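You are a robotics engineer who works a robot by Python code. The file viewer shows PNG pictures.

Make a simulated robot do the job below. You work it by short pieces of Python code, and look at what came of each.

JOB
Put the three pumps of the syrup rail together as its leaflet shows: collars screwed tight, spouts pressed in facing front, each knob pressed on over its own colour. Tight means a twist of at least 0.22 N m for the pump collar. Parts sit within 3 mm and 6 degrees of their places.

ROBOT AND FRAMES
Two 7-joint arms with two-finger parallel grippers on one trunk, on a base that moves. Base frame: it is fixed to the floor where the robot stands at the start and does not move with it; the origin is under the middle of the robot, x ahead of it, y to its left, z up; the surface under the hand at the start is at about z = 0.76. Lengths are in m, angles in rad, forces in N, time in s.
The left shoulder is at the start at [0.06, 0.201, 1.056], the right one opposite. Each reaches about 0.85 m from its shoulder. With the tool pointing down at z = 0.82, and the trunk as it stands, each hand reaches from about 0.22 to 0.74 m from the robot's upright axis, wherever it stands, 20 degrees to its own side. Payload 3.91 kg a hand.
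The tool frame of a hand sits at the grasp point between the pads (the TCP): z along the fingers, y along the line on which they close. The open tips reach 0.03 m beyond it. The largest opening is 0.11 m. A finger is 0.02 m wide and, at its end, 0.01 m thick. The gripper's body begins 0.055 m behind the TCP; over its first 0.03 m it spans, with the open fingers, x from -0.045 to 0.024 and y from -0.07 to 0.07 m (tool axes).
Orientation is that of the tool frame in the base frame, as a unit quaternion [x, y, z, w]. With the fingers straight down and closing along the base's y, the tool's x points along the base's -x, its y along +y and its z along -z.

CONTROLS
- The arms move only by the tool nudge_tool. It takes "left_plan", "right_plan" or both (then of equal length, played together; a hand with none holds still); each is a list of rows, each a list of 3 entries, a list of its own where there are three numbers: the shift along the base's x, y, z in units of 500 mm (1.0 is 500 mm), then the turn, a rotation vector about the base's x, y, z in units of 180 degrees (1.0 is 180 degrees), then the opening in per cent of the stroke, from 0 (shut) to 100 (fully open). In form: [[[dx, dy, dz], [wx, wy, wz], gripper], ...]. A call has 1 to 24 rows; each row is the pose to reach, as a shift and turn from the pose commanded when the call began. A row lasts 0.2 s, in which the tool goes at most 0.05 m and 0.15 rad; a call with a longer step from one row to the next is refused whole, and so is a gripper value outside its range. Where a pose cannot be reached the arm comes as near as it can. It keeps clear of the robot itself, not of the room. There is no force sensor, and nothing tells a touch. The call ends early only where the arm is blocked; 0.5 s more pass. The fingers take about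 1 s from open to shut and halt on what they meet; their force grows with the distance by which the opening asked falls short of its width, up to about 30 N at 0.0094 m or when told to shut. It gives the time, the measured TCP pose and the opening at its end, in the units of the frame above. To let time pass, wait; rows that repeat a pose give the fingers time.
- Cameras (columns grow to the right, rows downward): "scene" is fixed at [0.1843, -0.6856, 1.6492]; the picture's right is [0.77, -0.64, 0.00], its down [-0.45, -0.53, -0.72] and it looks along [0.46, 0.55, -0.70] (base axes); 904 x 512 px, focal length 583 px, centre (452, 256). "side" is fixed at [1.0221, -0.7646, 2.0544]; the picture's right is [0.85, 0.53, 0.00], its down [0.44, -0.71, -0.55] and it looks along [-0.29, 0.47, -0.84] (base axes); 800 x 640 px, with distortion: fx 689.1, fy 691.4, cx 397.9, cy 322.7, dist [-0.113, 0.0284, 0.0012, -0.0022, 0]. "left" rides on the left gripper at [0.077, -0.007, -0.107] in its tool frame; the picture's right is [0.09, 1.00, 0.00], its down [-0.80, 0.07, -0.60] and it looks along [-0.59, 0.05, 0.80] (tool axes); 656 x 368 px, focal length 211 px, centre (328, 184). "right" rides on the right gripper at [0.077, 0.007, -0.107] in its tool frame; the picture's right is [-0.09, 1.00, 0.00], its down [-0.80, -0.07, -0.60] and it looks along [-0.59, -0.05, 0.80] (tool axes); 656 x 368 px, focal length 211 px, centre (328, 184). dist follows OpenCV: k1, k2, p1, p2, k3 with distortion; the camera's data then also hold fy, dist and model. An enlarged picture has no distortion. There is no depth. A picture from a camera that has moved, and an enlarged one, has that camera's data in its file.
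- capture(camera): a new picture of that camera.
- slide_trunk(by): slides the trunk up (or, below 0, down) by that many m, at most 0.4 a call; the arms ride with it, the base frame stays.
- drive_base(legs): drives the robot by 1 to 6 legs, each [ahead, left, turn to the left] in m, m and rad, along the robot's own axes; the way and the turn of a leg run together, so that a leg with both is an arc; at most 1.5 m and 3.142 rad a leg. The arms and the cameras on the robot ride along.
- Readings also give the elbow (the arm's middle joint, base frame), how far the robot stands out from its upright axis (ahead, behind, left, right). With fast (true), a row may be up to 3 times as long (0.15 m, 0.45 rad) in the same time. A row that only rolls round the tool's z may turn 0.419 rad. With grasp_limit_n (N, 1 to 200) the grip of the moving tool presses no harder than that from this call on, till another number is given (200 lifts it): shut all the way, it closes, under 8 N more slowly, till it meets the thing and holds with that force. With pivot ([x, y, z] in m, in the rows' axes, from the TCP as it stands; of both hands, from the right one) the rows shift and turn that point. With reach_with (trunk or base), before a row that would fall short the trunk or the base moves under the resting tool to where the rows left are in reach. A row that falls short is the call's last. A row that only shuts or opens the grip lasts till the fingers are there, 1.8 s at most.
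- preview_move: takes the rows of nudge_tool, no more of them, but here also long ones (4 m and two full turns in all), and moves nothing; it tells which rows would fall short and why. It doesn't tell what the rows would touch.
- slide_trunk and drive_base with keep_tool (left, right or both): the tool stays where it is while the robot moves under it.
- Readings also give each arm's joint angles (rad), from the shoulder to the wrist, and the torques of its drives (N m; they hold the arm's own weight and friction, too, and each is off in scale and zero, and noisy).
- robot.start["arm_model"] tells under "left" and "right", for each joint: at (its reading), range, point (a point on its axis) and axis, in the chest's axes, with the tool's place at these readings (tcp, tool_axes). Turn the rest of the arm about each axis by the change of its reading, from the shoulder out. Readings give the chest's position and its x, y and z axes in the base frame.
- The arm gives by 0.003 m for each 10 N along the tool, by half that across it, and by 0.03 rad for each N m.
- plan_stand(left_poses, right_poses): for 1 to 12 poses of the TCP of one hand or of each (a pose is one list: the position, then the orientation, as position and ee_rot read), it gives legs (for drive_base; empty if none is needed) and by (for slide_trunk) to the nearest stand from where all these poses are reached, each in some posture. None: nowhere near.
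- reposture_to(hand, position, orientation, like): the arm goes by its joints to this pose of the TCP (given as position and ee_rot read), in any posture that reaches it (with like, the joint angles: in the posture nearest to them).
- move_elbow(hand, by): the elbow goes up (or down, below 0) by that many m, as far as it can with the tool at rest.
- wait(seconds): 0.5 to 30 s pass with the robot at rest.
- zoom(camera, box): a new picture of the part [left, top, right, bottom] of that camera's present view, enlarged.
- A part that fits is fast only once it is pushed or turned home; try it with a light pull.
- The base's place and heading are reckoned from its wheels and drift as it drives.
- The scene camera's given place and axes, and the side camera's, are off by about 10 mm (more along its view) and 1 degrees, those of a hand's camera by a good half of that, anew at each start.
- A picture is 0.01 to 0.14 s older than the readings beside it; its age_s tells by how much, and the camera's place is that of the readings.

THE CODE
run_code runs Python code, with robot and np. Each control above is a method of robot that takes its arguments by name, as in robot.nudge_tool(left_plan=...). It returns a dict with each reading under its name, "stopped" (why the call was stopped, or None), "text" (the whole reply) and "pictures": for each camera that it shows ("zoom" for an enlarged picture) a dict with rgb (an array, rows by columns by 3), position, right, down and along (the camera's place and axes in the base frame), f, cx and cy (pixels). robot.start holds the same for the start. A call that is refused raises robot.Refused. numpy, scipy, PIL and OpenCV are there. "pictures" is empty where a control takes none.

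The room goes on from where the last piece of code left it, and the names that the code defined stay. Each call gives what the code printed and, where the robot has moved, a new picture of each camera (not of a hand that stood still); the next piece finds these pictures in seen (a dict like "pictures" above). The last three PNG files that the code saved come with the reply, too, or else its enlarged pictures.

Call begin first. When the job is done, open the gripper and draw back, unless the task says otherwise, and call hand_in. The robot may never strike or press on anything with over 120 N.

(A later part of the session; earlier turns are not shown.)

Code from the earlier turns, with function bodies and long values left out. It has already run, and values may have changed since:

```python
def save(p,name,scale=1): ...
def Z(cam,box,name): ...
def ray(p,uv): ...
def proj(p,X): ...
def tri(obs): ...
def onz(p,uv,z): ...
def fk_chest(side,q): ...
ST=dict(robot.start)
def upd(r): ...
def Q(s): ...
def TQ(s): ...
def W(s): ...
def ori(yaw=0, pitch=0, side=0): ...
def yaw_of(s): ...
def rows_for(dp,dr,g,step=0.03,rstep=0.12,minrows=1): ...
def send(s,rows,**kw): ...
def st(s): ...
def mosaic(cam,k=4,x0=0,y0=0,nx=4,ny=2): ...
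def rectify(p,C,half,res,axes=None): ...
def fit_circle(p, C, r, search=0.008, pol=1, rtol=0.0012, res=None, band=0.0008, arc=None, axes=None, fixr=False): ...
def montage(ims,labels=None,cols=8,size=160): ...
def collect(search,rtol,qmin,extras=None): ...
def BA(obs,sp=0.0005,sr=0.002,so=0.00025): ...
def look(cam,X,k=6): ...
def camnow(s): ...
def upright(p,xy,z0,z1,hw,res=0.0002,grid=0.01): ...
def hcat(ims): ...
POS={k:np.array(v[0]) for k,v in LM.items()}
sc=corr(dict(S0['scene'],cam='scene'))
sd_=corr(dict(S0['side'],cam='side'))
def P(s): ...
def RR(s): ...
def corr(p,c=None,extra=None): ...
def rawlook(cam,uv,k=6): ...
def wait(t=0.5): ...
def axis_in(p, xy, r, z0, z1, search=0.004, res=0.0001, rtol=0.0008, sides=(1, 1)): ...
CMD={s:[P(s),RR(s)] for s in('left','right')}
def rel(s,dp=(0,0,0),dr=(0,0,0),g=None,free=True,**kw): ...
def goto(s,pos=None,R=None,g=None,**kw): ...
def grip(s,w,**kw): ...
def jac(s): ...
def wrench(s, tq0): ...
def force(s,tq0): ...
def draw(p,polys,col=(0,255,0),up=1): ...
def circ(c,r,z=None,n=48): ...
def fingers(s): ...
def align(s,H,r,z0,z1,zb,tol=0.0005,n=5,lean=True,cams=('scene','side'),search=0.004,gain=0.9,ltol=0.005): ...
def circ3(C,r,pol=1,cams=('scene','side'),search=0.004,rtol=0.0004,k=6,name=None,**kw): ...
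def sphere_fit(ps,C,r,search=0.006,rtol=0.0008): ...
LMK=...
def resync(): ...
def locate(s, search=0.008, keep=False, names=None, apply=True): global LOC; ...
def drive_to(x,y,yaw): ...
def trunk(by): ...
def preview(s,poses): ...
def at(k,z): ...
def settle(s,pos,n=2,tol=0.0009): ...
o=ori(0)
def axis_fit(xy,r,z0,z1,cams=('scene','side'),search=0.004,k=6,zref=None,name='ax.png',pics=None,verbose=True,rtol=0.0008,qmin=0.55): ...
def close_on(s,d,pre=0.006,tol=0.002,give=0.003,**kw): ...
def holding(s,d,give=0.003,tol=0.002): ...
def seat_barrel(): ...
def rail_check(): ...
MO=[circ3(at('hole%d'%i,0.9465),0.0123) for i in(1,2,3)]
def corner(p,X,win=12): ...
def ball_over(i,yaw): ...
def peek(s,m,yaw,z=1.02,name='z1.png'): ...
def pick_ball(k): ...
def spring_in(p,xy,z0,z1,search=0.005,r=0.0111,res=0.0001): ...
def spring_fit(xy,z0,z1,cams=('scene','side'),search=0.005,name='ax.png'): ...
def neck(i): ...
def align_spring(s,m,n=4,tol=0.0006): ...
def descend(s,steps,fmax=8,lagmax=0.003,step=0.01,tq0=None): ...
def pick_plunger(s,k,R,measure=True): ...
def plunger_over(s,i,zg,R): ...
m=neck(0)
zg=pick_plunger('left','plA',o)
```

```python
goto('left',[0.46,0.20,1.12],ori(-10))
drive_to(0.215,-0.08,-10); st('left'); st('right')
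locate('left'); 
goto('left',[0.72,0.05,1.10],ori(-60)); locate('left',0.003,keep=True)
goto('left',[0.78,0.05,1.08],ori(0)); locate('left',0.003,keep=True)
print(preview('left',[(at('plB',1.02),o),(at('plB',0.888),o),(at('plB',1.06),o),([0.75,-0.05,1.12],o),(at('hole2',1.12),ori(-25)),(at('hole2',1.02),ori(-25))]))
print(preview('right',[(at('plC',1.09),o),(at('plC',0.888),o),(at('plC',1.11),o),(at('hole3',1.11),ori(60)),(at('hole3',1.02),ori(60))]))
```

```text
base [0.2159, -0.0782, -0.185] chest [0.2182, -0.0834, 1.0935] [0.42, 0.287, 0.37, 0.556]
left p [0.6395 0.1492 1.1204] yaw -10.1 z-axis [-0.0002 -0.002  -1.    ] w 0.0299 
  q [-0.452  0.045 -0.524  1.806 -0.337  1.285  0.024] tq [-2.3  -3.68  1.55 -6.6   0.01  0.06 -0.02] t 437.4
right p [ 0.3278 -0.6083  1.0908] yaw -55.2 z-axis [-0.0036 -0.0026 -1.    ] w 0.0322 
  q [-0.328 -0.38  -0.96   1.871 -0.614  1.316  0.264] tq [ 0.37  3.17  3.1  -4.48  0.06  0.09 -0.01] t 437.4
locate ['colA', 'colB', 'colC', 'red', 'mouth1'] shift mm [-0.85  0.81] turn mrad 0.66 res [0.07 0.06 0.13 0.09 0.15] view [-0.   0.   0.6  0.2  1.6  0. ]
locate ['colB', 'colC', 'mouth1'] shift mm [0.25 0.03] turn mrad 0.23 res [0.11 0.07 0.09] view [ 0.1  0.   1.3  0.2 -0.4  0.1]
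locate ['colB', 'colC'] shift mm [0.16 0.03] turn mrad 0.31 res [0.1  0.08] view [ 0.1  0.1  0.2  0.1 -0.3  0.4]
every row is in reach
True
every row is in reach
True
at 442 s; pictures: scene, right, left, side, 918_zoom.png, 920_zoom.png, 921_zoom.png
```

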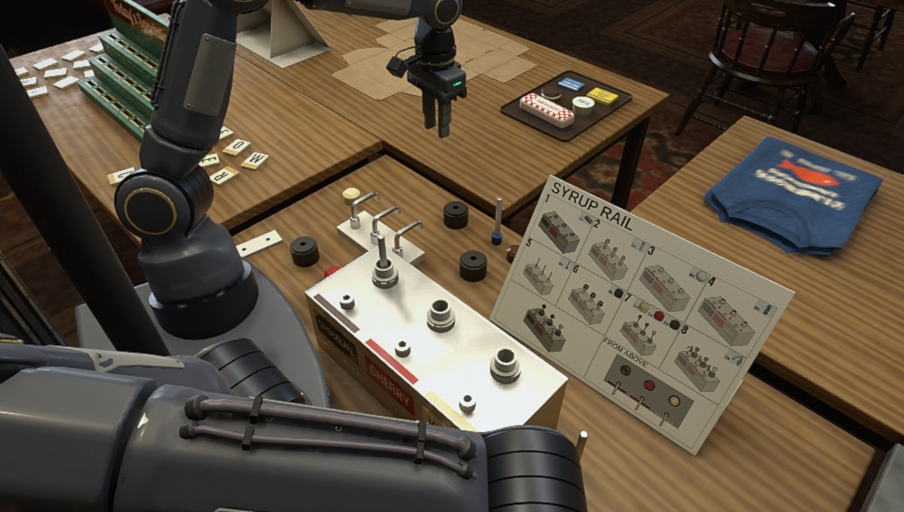

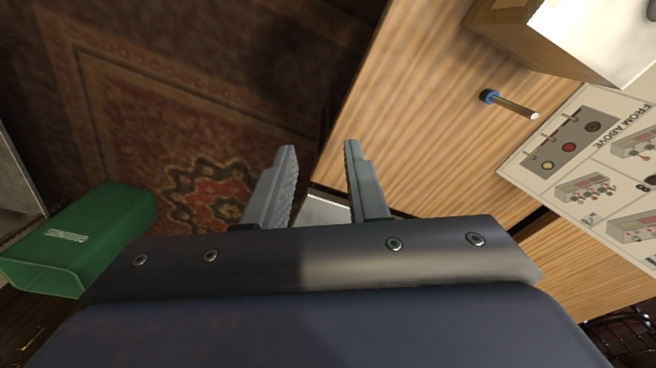

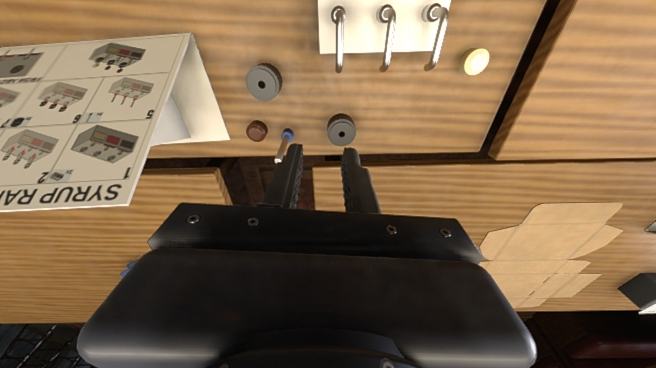

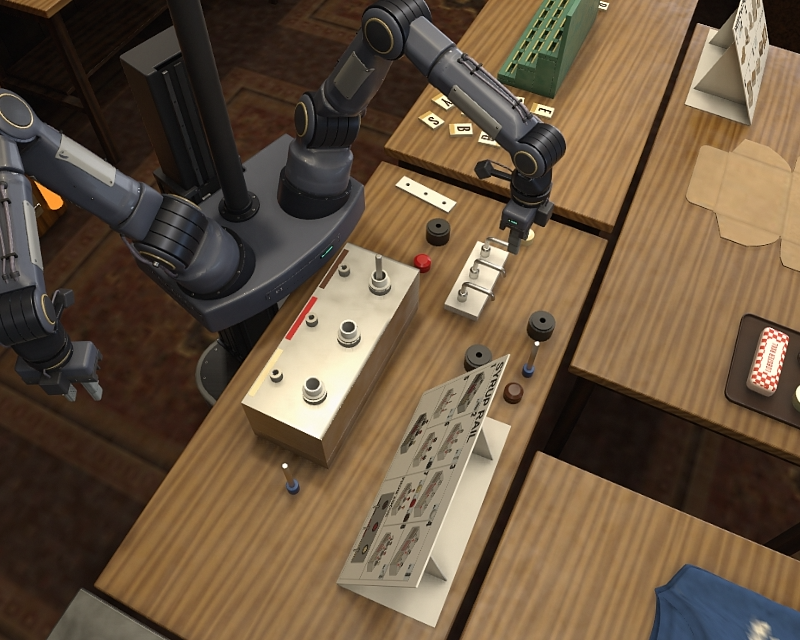

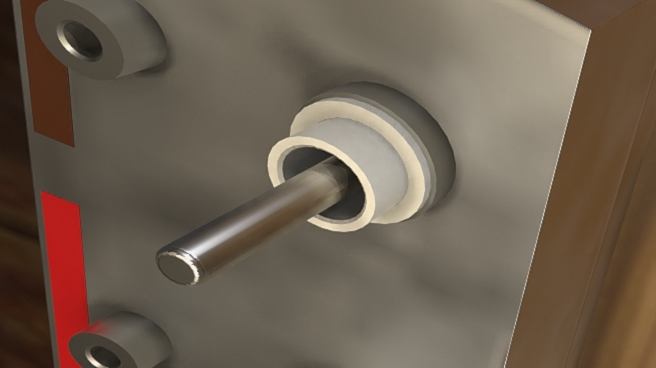

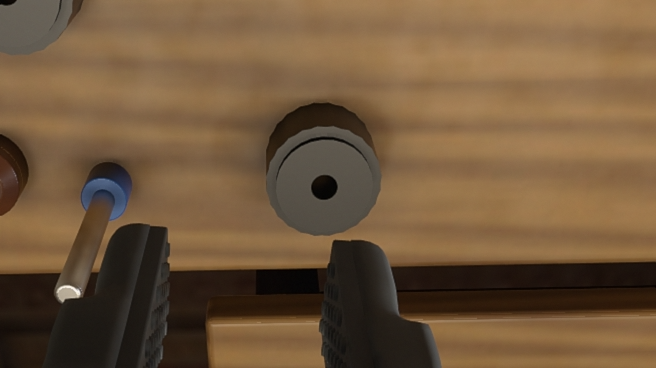

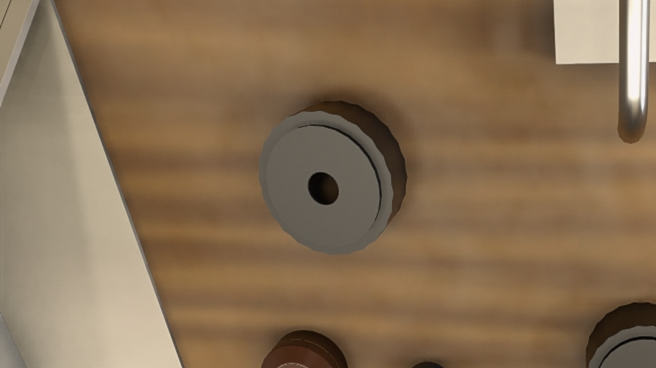

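```python
m=neck(1)
zg=pick_plunger('left','plB',o)
goto('left',at('plB',1.06)); goto('left',[0.73,-0.06,1.12]); goto('left',[0.66,-0.19,1.12],ori(-25))
_align0=align
def align(s,H,r,z0,z1,zb,tol=0.0005,n=5,lean=True,cams=('scene','side'),search=0.004,gain=0.7,ltol=0.005,okay=0.001):
    for i in range(n):
        c,sl=axis_fit(H,r,z0,z1,zref=zb,cams=cams,search=search)
        e=np.array(H[:2])-c; print('   off mm',np.round(-e*1e3,2))
        dolean=lean and np.linalg.norm(sl)>ltol and i<2
        if np.linalg.norm(e)<tol+0.0001*i and not dolean: return True
        if i==n-1: break
        dr=np.array([sl[1],-sl[0],0]) if dolean else np.zeros(3)
        sh=np.cross(dr,np.array([c[0],c[1],zb])-P(s))
        rel(s,np.r_[gain*e,0]-sh,dr,free=False)
    return np.linalg.norm(e)<okay
print(plunger_over('left',1,zg,ori(-25)))
```

```text
axis [ 0.5712 -0.2185] lean [0. 0.] scene r15.89 q0.81 side r15.73 q0.62 
 axis [ 0.8856 -0.022 ] lean [0.0008 0.0054] scene r6.00 q0.92 side r5.95 q0.96 
  vs stored [ 0.0642 -0.1722]
  z 0.9111 cmd 0.9107 lag [-1.4  0.4  0.4] dF [-2.5  0.5  1.5] w 0.0349
  z 0.8875 cmd 0.8880 lag [-1.   0.5 -0.5] dF [-1.1  0.5  1.2] w 0.0349
left p [ 0.8853 -0.022   0.8875] yaw 0.1 z-axis [-0.004 -0.    -1.   ] w 0.0349 
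  q [-0.209  1.201 -0.435  0.876  0.063  1.115  0.194] tq [ -7.03 -20.04  -0.58  -6.17   0.04  -0.04  -0.01] t 448.1
grip width 0.0109 at [ 0.8861 -0.0229  0.8885]
left p [ 0.5719 -0.2196  1.0826] yaw -25.3 z-axis [ 0.0009  0.0039 -1.    ] w 0.0109 
  q [-1.035  0.653 -0.344  1.576 -0.054  1.182  0.497] tq [ -3.01 -11.14  -0.07  -6.58   0.03  -0.06  -0.06] t 460.0
 axis [ 0.5708 -0.2199] lean [-0.002  -0.0003] scene r5.94 q1.00 side r5.96 q0.87 
   off mm [-0.34 -1.35]
 axis [ 0.5707 -0.2188] lean [-0.0017 -0.0016] scene r5.92 q1.00 side r5.94 q0.95 
   off mm [-0.44 -0.29]
 axis [ 0.571  -0.2187] lean [ 0. -0.] scene r11.94 q1.00 side r11.74 q0.83 
piston off [-0.1724 -0.1623]
True
at 460 s; pictures: scene, left, side, ax.png, z3.png, z1.png
```

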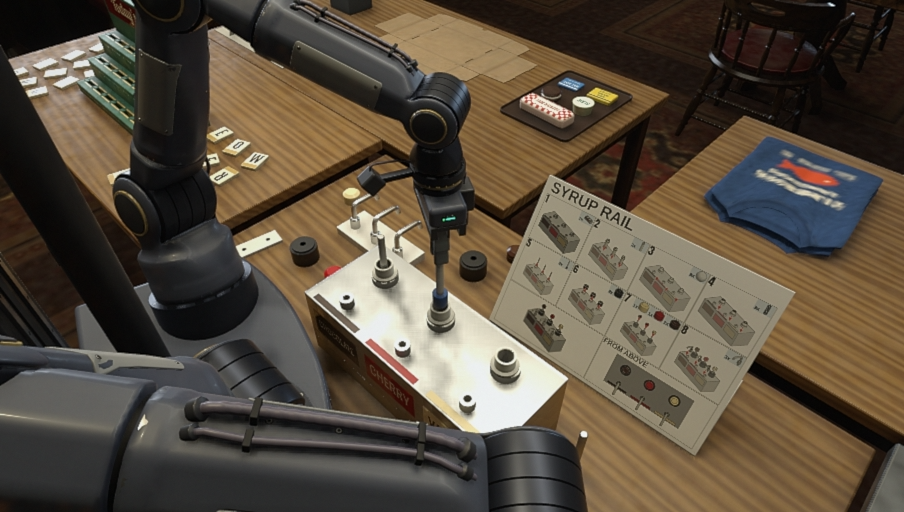

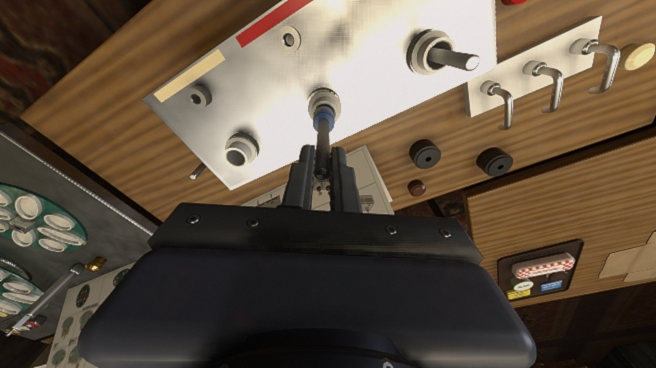

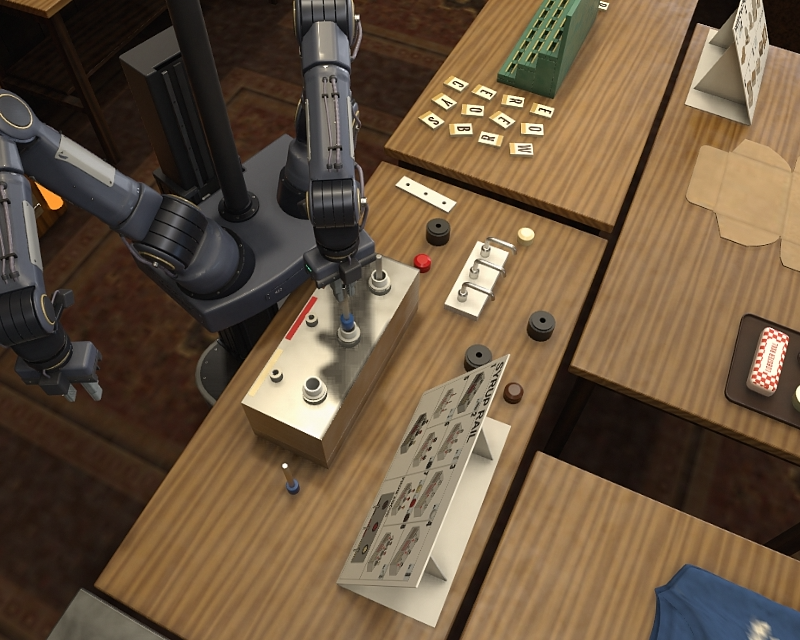

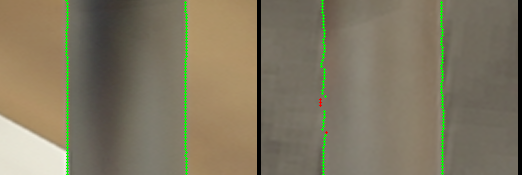

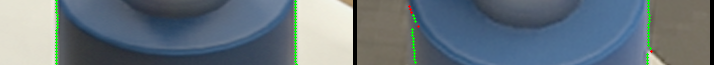

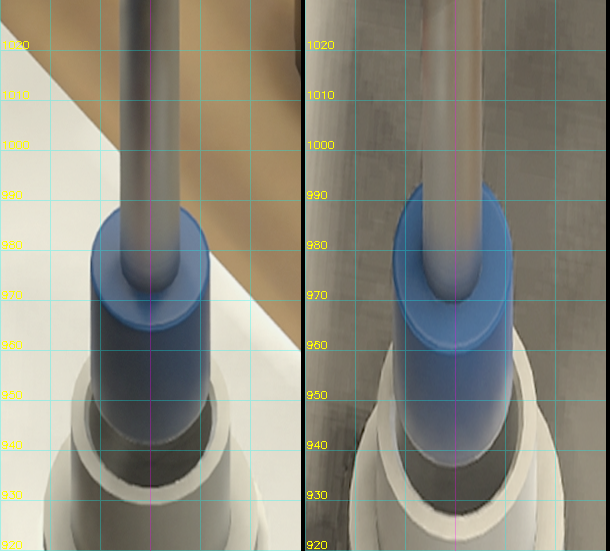

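```python
def plunger_in(s,zg):
    zt=zg+0.889-0.76
    assert descend(s,[0.006,0.003,0.003,0.004,0.012,0.018,CMD[s][0][2]-0.046-zt],fmax=6,lagmax=0.0025)
    grip(s,0.030,hold=2); wait(0.5); rel(s,[0,0,0.08])
plunger_in('left',zg)
goto('left',[0.66,-0.1,1.12]); goto('left',[0.66,0.25,1.10],o)
m=neck(2)
goto('right',[0.55,-0.52,1.09],ori(0)); locate('right',0.003,keep=True)
zg=pick_plunger('right','plC',o,measure=False)
goto('right',at('plC',1.11))
print(plunger_over('right',2,zg,ori(20)))
```

```text
z 1.0770 cmd 1.0774 lag [ 1.  -0.1 -0.4] dF [-0.2  0.6  0.4] w 0.0109
  z 1.0743 cmd 1.0744 lag [ 0.3 -0.9 -0.1] dF [ 0.2 -0.3 -0.6] w 0.0109
  z 1.0722 cmd 1.0714 lag [ 1.4 -0.2  0.8] dF [ 1.5 -1.9 -1.6] w 0.0109
  z 1.0666 cmd 1.0674 lag [ 0.1 -0.4 -0.8] dF [ 1.3 -1.4 -1.1] w 0.0109
  z 1.0548 cmd 1.0554 lag [ 0.5 -0.7 -0.6] dF [-1.5  1.   0.9] w 0.0109
  z 1.0370 cmd 1.0374 lag [-0.7 -0.2 -0.4] dF [ 0.9 -1.4 -0.6] w 0.0109
  z 1.0174 cmd 1.0175 lag [ 0.6 -0.3 -0.1] dF [-1.   3.8  2.7] w 0.0109
 axis [ 0.5842 -0.3532] lean [0. 0.] scene r15.93 q0.78 side r15.81 q0.54 
locate ['sock3', 'mouth2', 'mouth3'] shift mm [ 0.08 -0.33] turn mrad 0.56 res [0.12 0.15 0.13] view [ 0.1 -0.8  0.3  1.4 -0.3  0. ]
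  z 0.9112 cmd 0.9105 lag [ 0.1 -0.6  0.7] dF [-2.7  0.6  3.9] w 0.0354
  z 0.8881 cmd 0.8880 lag [-1.1 -0.5  0.1] dF [-1.6  1.3  2.4] w 0.0354
right p [ 0.6115 -0.4906  0.8881] yaw 0.1 z-axis [-0.002  0.002 -1.   ] w 0.0354 
  q [-0.192  0.766 -0.7    1.731  0.216  0.667 -0.665] tq [ -4.64 -12.85  -1.04  -2.8    0.08  -0.03   0.01] t 479.9
grip width 0.0112 at [ 0.6119 -0.4901  0.8886]
right p [ 0.585  -0.3531  1.0834] yaw 19.8 z-axis [-0.0003  0.002  -1.    ] w 0.0111 
  q [-0.864  0.323 -0.829  1.817 -0.124  1.126 -0.408] tq [-3.   -5.24  0.16 -5.39  0.09  0.09 -0.01] t 490.5
 axis [ 0.5838 -0.3539] lean [-0.0002 -0.0003] scene r5.95 q0.97 side r5.95 q0.94 
   off mm [-0.45 -0.72]
 axis [ 0.5836 -0.3539] lean [ 0.0012 -0.0017] scene r5.94 q0.98 side r5.96 q0.95 
   off mm [-0.62 -0.69]
 axis [ 0.584  -0.3531] lean [ 0.0003 -0.0007] scene r5.91 q0.97 side r5.95 q0.95 
   off mm [-0.27  0.08]
 axis [ 0.5839 -0.3531] lean [0. 0.] scene r11.95 q1.00 side r11.94 q1.00 
piston off [-0.2839  0.0728]
True
at 491 s; pictures: scene, right, left, side, ax.png, z3.png, z1.png
```

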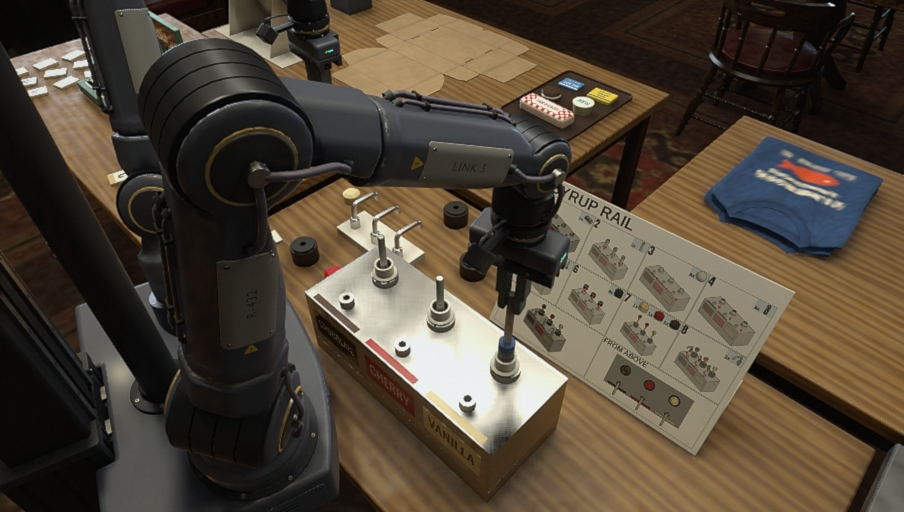

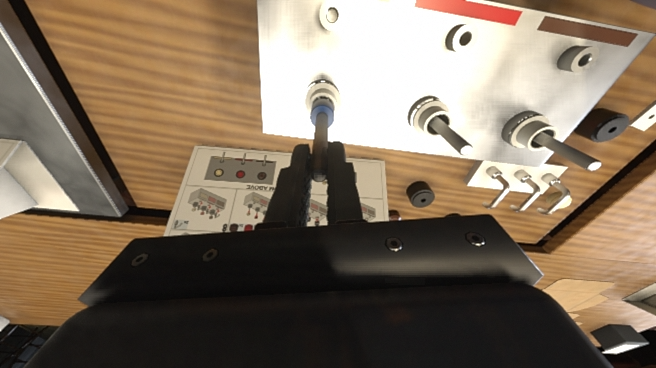

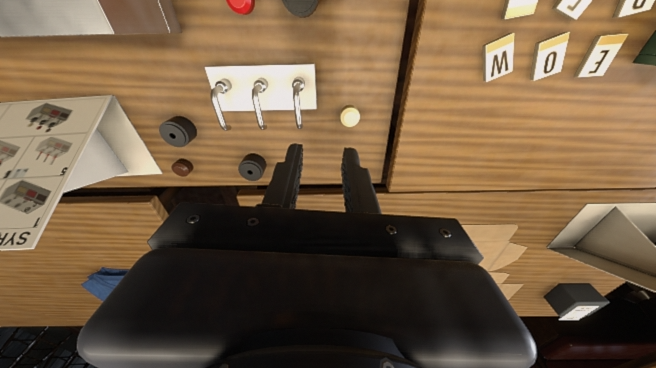

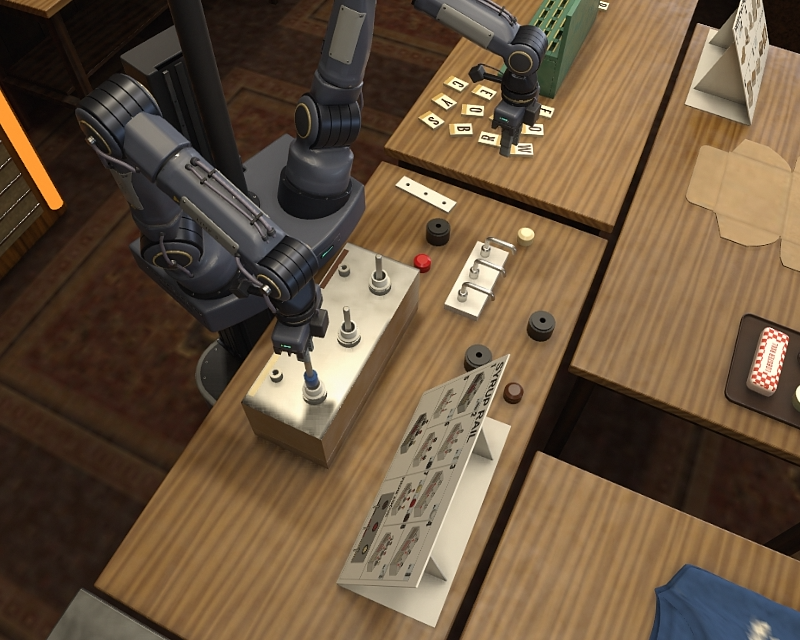

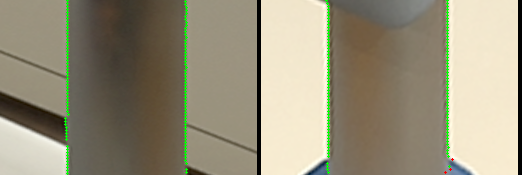

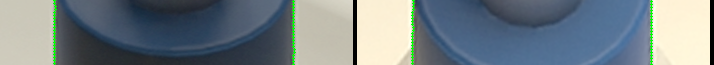

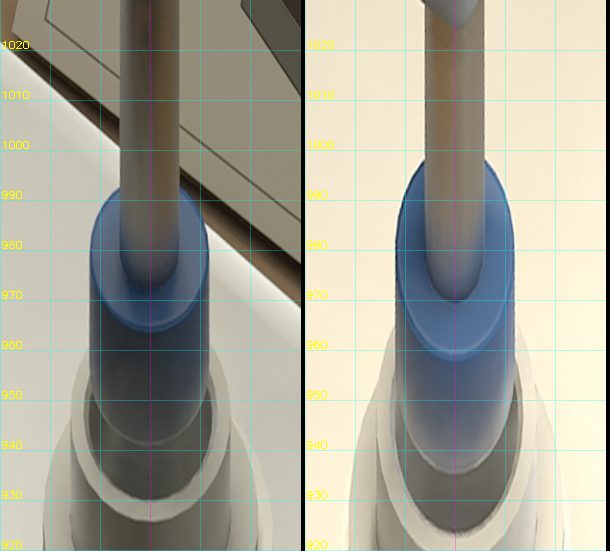

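```python
plunger_in('right',zg)
goto('right',[0.45,-0.52,1.10],ori(-20)); goto('right',[0.24,-0.66,1.03],ori(-70)); st('right')
TOP=[]
for i in range(3):
    m=neck(i)
    c,sl=axis_fit(m,0.006,0.97,1.0,zref=1.009,search=0.004,k=8,name=None)
    X=circ3(np.r_[c,1.009],0.0048,pol=-1,search=0.003,k=8); TOP.append(X)
# a square-on view of the leaflet's steps 6 and 7
TL,_=tri([(sc,(551,175)),(sd_,(509,354))]); TR,_=tri([(sc,(794,292)),(sd_,(415,590))]); BR,_=tri([(sc,(696,453)),(sd_,(338,583))])
print(TL,TR,BR)
Z('scene',[555,275,625,335],'z1.png'); Z('scene',[510,295,580,360],'z2.png')
```

```text
z 1.0772 cmd 1.0776 lag [ 1.  -0.3 -0.4] dF [-3.3 -0.2  2.4] w 0.0111
  z 1.0751 cmd 1.0746 lag [-0.8 -0.3  0.5] dF [-2.5 -0.7  1.7] w 0.0111
  z 1.0720 cmd 1.0716 lag [-1.   0.   0.4] dF [-2.9  0.1  1.6] w 0.0111
  z 1.0666 cmd 1.0676 lag [-0.1 -0.3 -1. ] dF [-7.   0.2  6.7] w 0.0111
  z 1.0561 cmd 1.0556 lag [-1.2 -0.1  0.5] dF [-7.9 -0.7  7.7] w 0.0111
  z 1.0372 cmd 1.0376 lag [ 0.1 -1.1 -0.4] dF [-3.  -0.   2.8] w 0.0111
  z 1.0175 cmd 1.0176 lag [-0.6 -0.2 -0.1] dF [-2.1  0.5  2.8] w 0.0111
right p [ 0.2404 -0.6599  1.0307] yaw -70.0 z-axis [ 0.0011  0.0016 -1.    ] w 0.0302 
  q [-0.442 -0.52  -1.335  1.829 -0.761  1.215  0.304] tq [ 1.39  7.79  3.77 -3.39  0.02  0.03  0.04] t 502.7
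 axis [ 0.5562 -0.0857] lean [0. 0.] scene r15.90 q0.82 side r15.76 q0.77 
 axis [ 0.5563 -0.0858] lean [-0.0001  0.0008] scene r5.90 q1.00 side r5.95 q1.00 
  circle [ 0.5561 -0.0856  1.0088] res [0.0002, 0.0002] r [np.float64(4.71), np.float64(4.66)] q [np.float64(0.51), np.float64(0.55)]
 axis [ 0.571  -0.2187] lean [0. 0.] scene r15.94 q0.93 side r15.82 q0.71 
 axis [ 0.5714 -0.2184] lean [0.0009 0.0012] scene r5.95 q1.00 side r5.87 q1.00 
  circle [ 0.5715 -0.2185  1.0089] res [0.0, 0.0] r [np.float64(4.71), np.float64(4.63)] q [np.float64(0.56), np.float64(0.6)]
 axis [ 0.584  -0.3535] lean [ 0. -0.] scene r15.93 q0.91 side r15.86 q0.48 
 axis [ 0.5841 -0.3534] lean [ 0.0007 -0.0002] scene r5.90 q0.99 side r5.95 q1.00 
  circle [ 0.5842 -0.3534  1.0089] res [0.0, 0.0] r [np.float64(4.7), np.float64(4.61)] q [np.float64(0.61), np.float64(0.59)]
[ 0.8702 -0.1581  1.0259] [ 0.9333 -0.5737  1.0237] [ 0.7871 -0.5934  0.7683]
at 503 s; pictures: scene, right, side, z3.png, z1.png, z2.png
```

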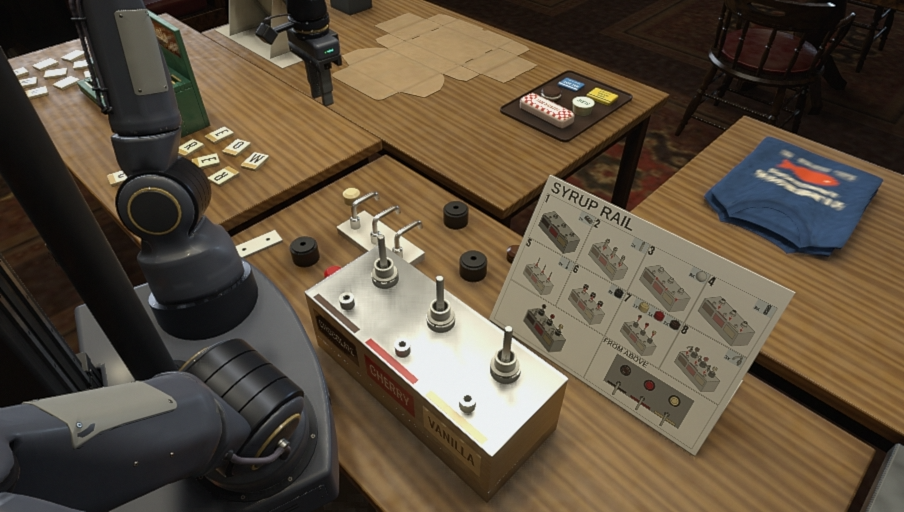

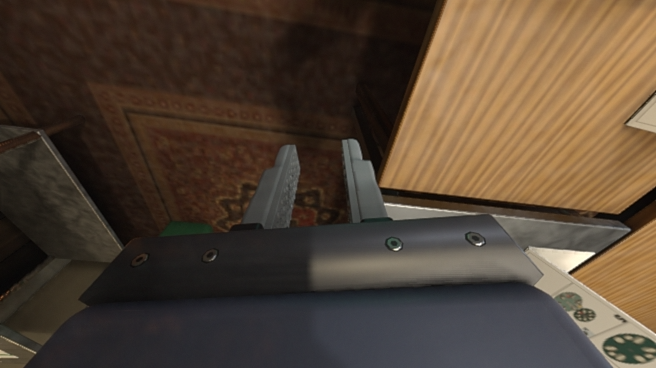

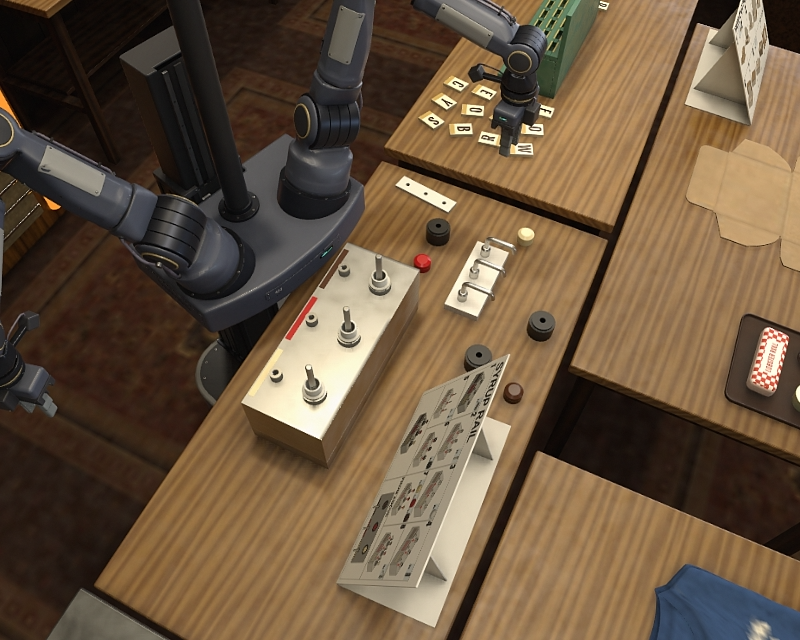

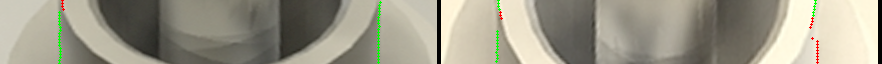

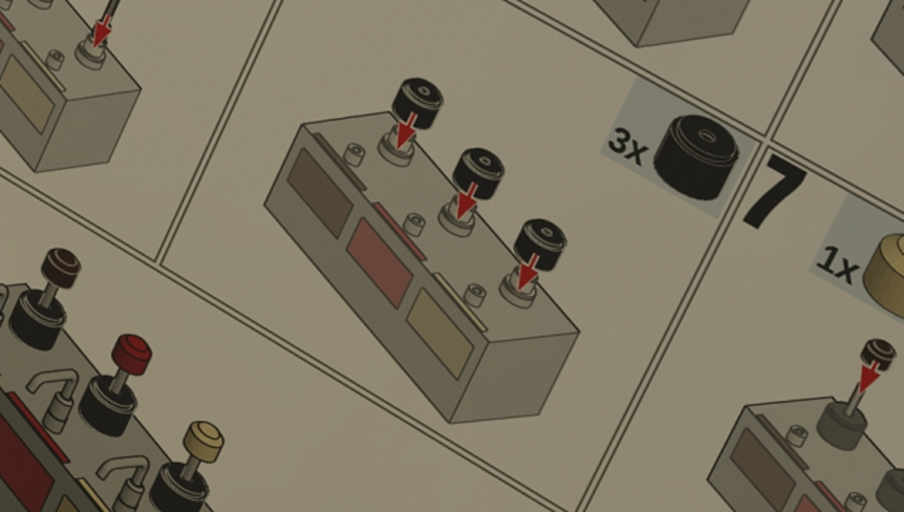

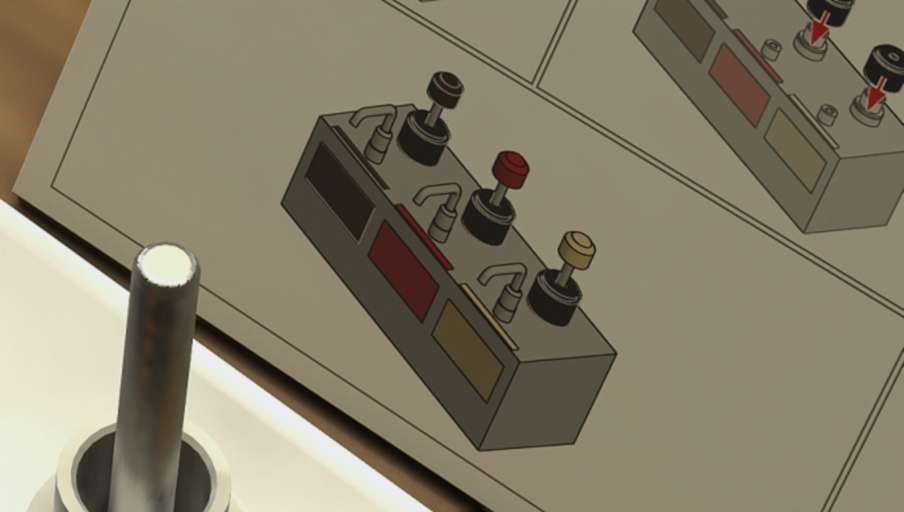

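```python
def pick_collar(k,R,hi=1.0):
    goto('left',at(k,hi),R,g=75); goto('left',at(k,0.86)); settle('left',at(k,0.86))
    assert descend('left',[0.02,0.015,CMD['left'][0][2]-0.035-0.810]); settle('left',at(k,0.810),n=3,tol=0.0007); st('left')
    close_on('left',0.058,give=0.001,grasp_limit_n=12); zg=P('left')[2]
    LMK.pop(k,None)
    rel('left',[0,0,0.02],step=0.008); holding('left',0.058,0.001)
    return zg
def collar_over(i,zg,R):
    t=TOP[i]
    goto('left',[t[0],t[1],1.10],R); holding('left',0.058,0.001)
    goto('left',[t[0],t[1],zg+1.009-0.76+0.004],step=0.01); st('left')
    zt=P('left')[2]-(zg-0.801)
    for it in range(4):
        X=circ3([t[0],t[1],zt],0.0065,search=0.004,k=8,name='z3.png'); e=t[:2]-X[:2]; print('   hole off',np.round(-e*1e3,2),'dz',X[2]-zt)
        assert abs(X[2]-zt)<0.003
        if np.linalg.norm(e)<0.0006 or it==3: break
        rel('left',np.r_[0.7*e,0],free=False)
    save(hcat([upright(look(c_,t+[0,0,0.01],8),t,0.96,1.08,0.05) for c_ in('scene','side')]),'z1.png')
goto('left',[0.76,0.02,1.08],o)
zg=pick_collar('colC',o)
goto('left',at('colC',1.0)); goto('left',[0.72,-0.10,1.10]); goto('left',[0.66,-0.30,1.10])
collar_over(2,zg,o)
```

```text
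z 0.8413 cmd 0.8411 lag [0.5 1.  0.2] dF [-2.3  0.4  1.8] w 0.0827
  z 0.8240 cmd 0.8261 lag [-1.  -0.8 -2.1] dF [0.1 0.1 0.5] w 0.0827
  z 0.8095 cmd 0.8100 lag [-1.5  0.1 -0.5] dF [-1.4  0.5  2.4] w 0.0827
left p [ 0.7836 -0.0596  0.8095] yaw 0.1 z-axis [ 0.    -0.004 -1.   ] w 0.0827 
  q [-0.361  1.178 -0.447  1.36   0.106  0.703  0.264] tq [ -6.15 -17.82  -0.74  -4.8    0.05  -0.07  -0.07] t 511.2
grip width 0.0532 at [ 0.7846 -0.0602  0.8102]
Traceback (most recent call last):
  File "code56", line 21, in <module>
    zg=pick_collar('colC',o)
  File "code56", line 5, in pick_collar
    close_on('left',0.058,give=0.001,grasp_limit_n=12); zg=P('left')[2]
    ~~~~~~~~^^^^^^^^^^^^^^^^^^^^^^^^^^^^^^^^^^^^^^^^^^
  File "code28", line 18, in close_on
    assert abs(W(s)-(d-give))<tol,'unexpected grip width'
           ^^^^^^^^^^^^^^^^^^^^^^
AssertionError: unexpected grip width
at 514 s; pictures: scene, left, side
```

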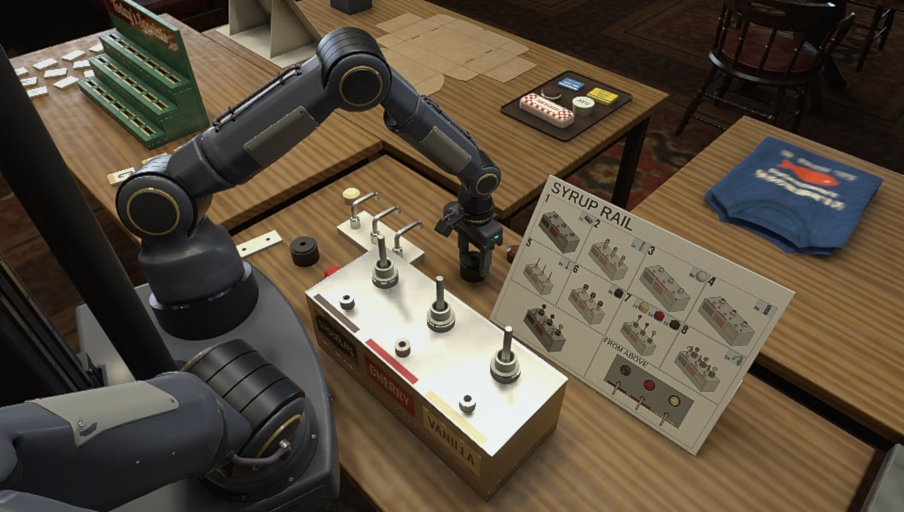

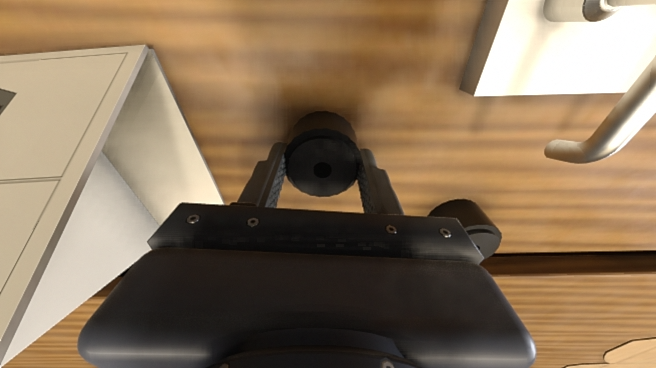

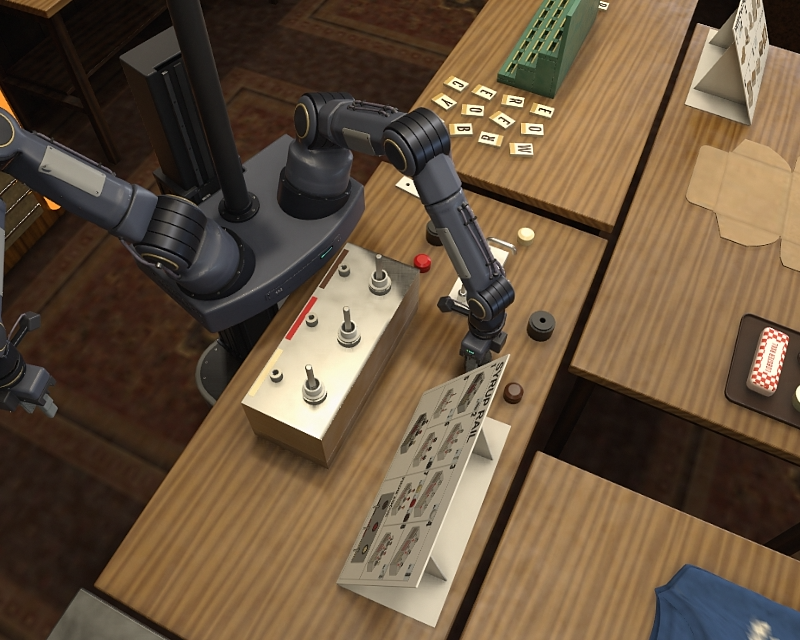

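```python
X=at('colC',0.795)
p=look('left',X,3); p2=look('scene',X,10)
save(hcat([draw(q_,fingers('left')+[circ(X,0.029,0.795),circ(X,0.024,0.801),circ(X,0.0065,0.801)]) for q_ in(p,p2)]),'z1.png')
save((255*(p['rgb']/255.)**0.5).astype(np.uint8),'z2.png',1.5)
```

```text
at 514 s; pictures: z1.png, z2.png
```

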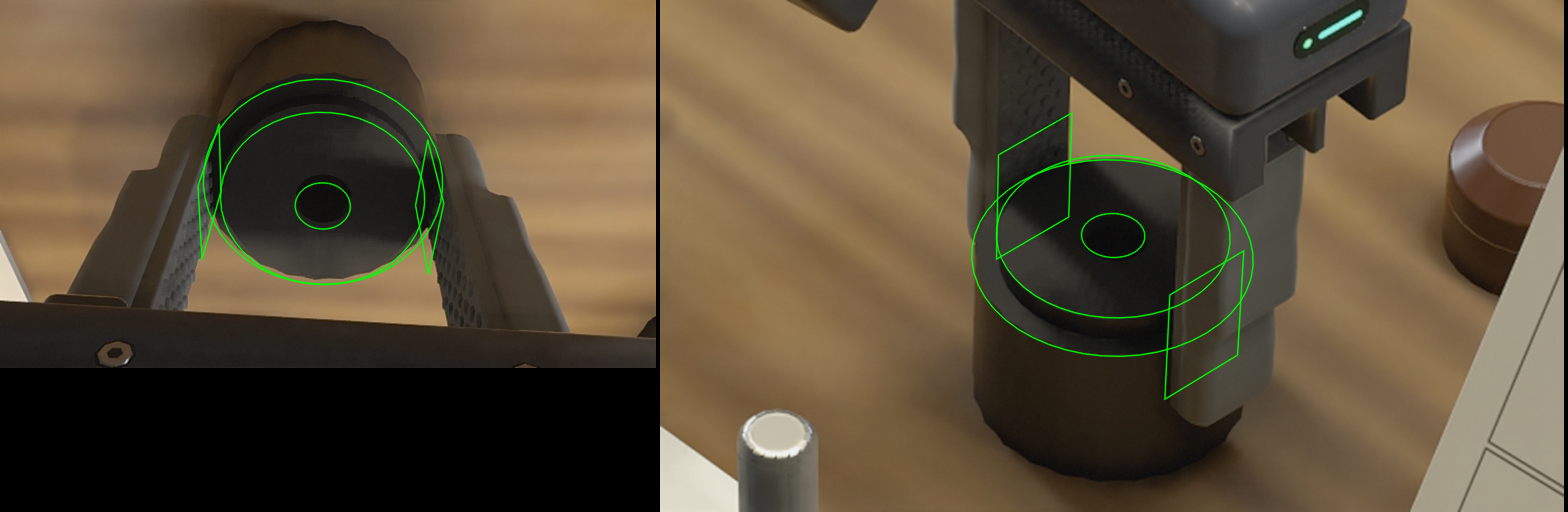

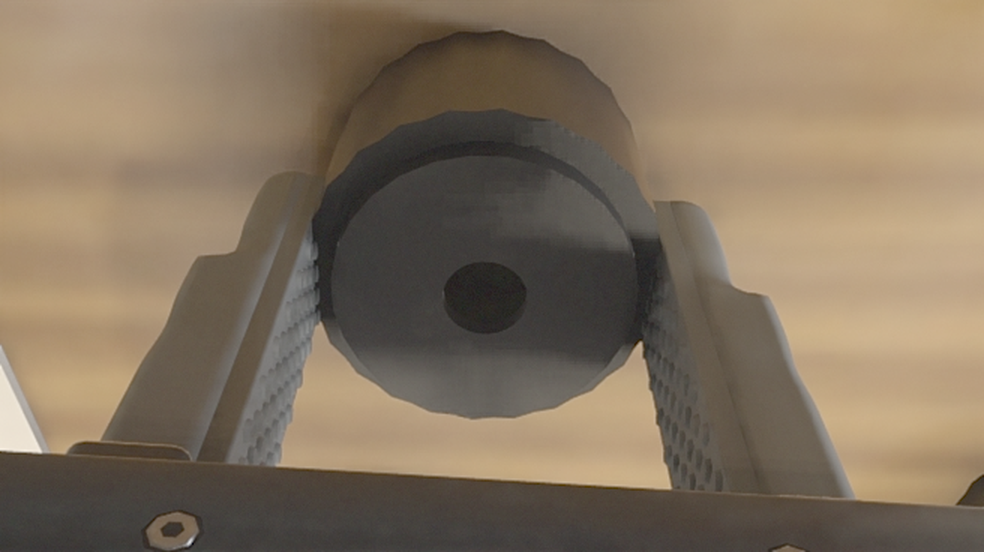

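```python
DC=0.0542
def pick_collar(k,R,hi=1.0):
    goto('left',at(k,hi),R,g=75); goto('left',at(k,0.86)); settle('left',at(k,0.86))
    assert descend('left',[0.02,0.015,CMD['left'][0][2]-0.035-0.810]); settle('left',at(k,0.810),n=3,tol=0.0007); st('left')
    close_on('left',DC,pre=0.009,give=0.001,grasp_limit_n=12); zg=P('left')[2]
    LMK.pop(k,None)
    rel('left',[0,0,0.02],step=0.008); holding('left',DC,0.001)
    return zg
def collar_over(i,zg,R):
    t=TOP[i]
    goto('left',[t[0],t[1],1.10],R); holding('left',DC,0.001)
    goto('left',[t[0],t[1],zg+1.009-0.76+0.004],step=0.01); st('left')
    zt=P('left')[2]-(zg-0.801)
    for it in range(4):
        X=circ3([t[0],t[1],zt],0.0065,search=0.004,k=8,name='z3.png'); e=t[:2]-X[:2]; print('   hole off',np.round(-e*1e3,2),'dz',X[2]-zt)
        if abs(X[2]-zt)>0.003: print('bad fit'); break
        if np.linalg.norm(e)<0.0006 or it==3: break
        rel('left',np.r_[0.7*e,0],free=False)
    save(hcat([upright(look(c_,t+[0,0,0.01],8),t,0.96,1.08,0.05) for c_ in('scene','side')]),'z1.png')
zg=P('left')[2]; LMK.pop('colC')
rel('left',[0,0,0.02],step=0.008); holding('left',DC,0.001)
goto('left',at('colC',1.0)); goto('left',[0.72,-0.10,1.10]); goto('left',[0.66,-0.30,1.10])
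collar_over(2,zg,o)
```

```text
left p [ 0.5835 -0.3534  1.0629] yaw 0.1 z-axis [ 0.  0. -1.] w 0.0532 
  q [-1.112  1.056 -0.449  1.066  0.157  1.335  0.948] tq [ -3.68 -16.75  -1.28  -6.87   0.02  -0.06  -0.03] t 522.1
  circle [ 0.5825 -0.354   1.0535] res [0.0003, 0.0003] r [np.float64(6.64), np.float64(5.8)] q [np.float64(0.71), np.float64(0.55)]
   hole off [-1.77 -0.65] dz -0.00016951853879709766
  circle [ 0.5833 -0.3534  1.0539] res [0.0004, 0.0004] r [np.float64(6.64), np.float64(6.03)] q [np.float64(0.68), np.float64(0.42)]
   hole off [-0.96 -0.05] dz 0.0001521509430888468
  circle [ 0.5849 -0.3533  1.0535] res [0.0003, 0.0003] r [np.float64(6.65), np.float64(5.77)] q [np.float64(0.69), np.float64(0.49)]
   hole off [0.66 0.03] dz -0.00015473245547448222
  circle [ 0.5841 -0.3533  1.0535] res [0.0003, 0.0003] r [np.float64(6.64), np.float64(5.78)] q [np.float64(0.67), np.float64(0.54)]
   hole off [-0.18  0.06] dz -0.00021359719526525822
at 523 s; pictures: scene, left, side, z3.png, z1.png
```

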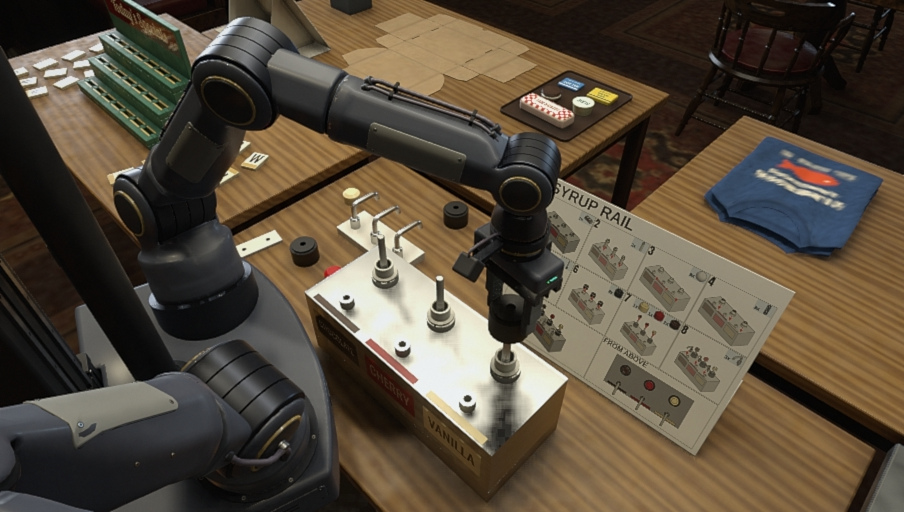

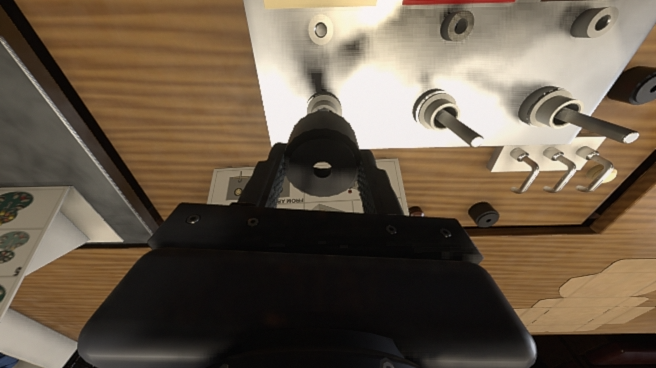

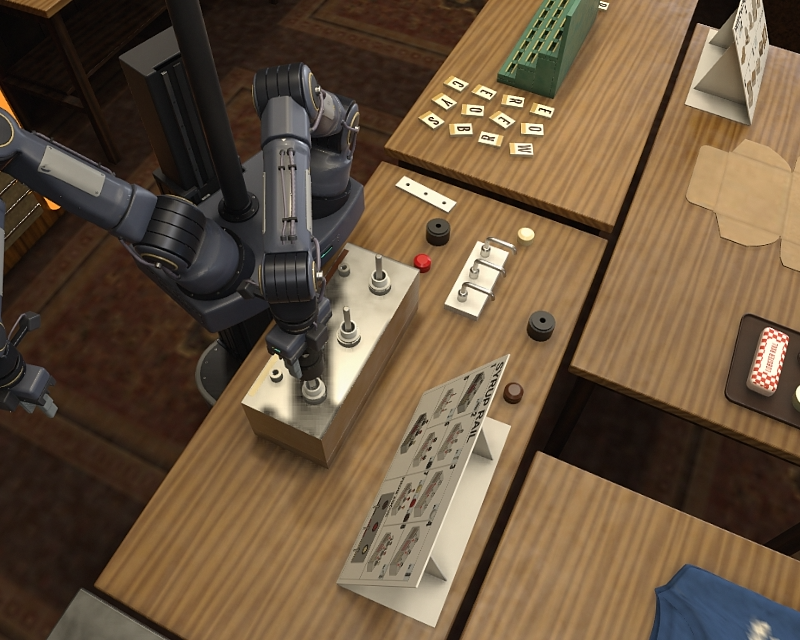

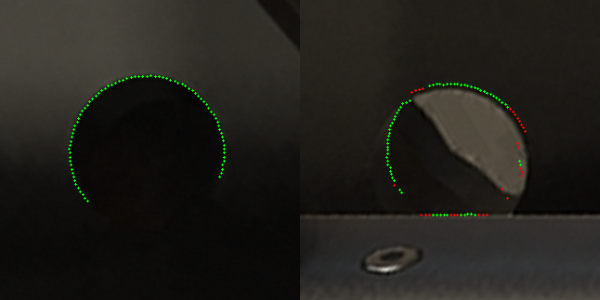

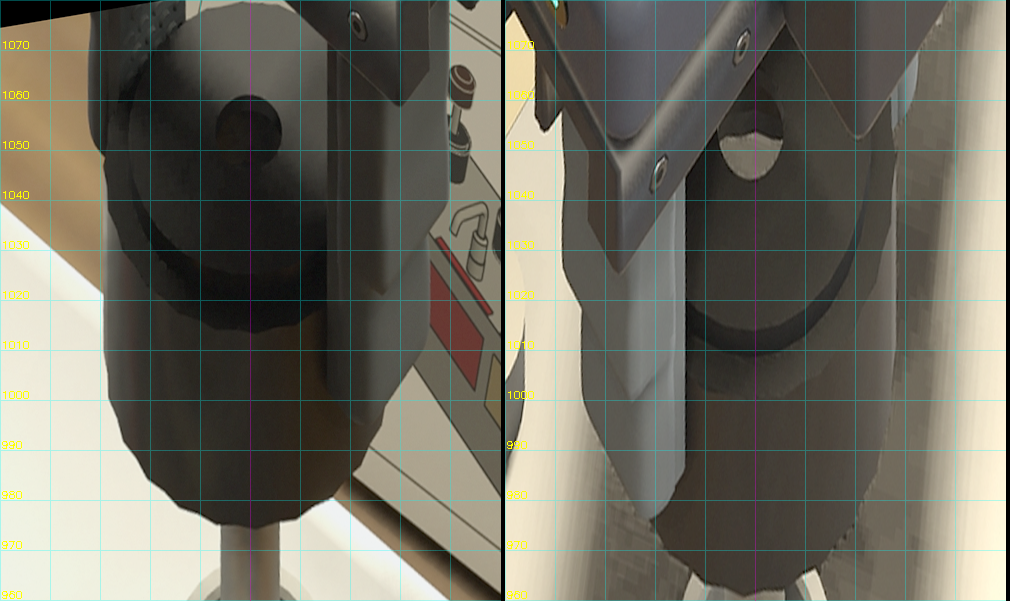

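```python
rel('left',[0.0006,0.0003,0],free=False)
ok=descend('left',[0.015,0.015,0.007,0.003,0.003,0.004,0.008],fmax=5,lagmax=0.0025)
t=TOP[2]
save(hcat([upright(look(c_,t,8),t,0.93,1.04,0.05) for c_ in('scene','side')]),'z1.png')
save((255*(look('left',t,4)['rgb']/255.)**0.6).astype(np.uint8),'z2.png')
```

```text
z 1.0479 cmd 1.0482 lag [-0.6  0.9 -0.3] dF [-1.7  2.1  0.7] w 0.0532
  z 1.0340 cmd 1.0332 lag [-1.4 -0.6  0.8] dF [ 0.9 -3.2 -1.8] w 0.0532
  z 1.0262 cmd 1.0262 lag [-0.8  1.3  0. ] dF [-1.6  4.1  2.3] w 0.0532
  z 1.0231 cmd 1.0232 lag [ 0.7  0.6 -0.1] dF [-1.6  3.5  1.9] w 0.0532
  z 1.0205 cmd 1.0202 lag [-0.4 -0.5  0.3] dF [-2.2  4.2  3. ] w 0.0532
  z 1.0149 cmd 1.0162 lag [ 0.2 -0.8 -1.3] dF [-0.6  2.7  1.6] w 0.0532
  z 1.0074 cmd 1.0082 lag [-0.5  0.5 -0.8] dF [-2.   3.5  3.2] w 0.0532
at 528 s; pictures: scene, left, side, z1.png, z2.png
```

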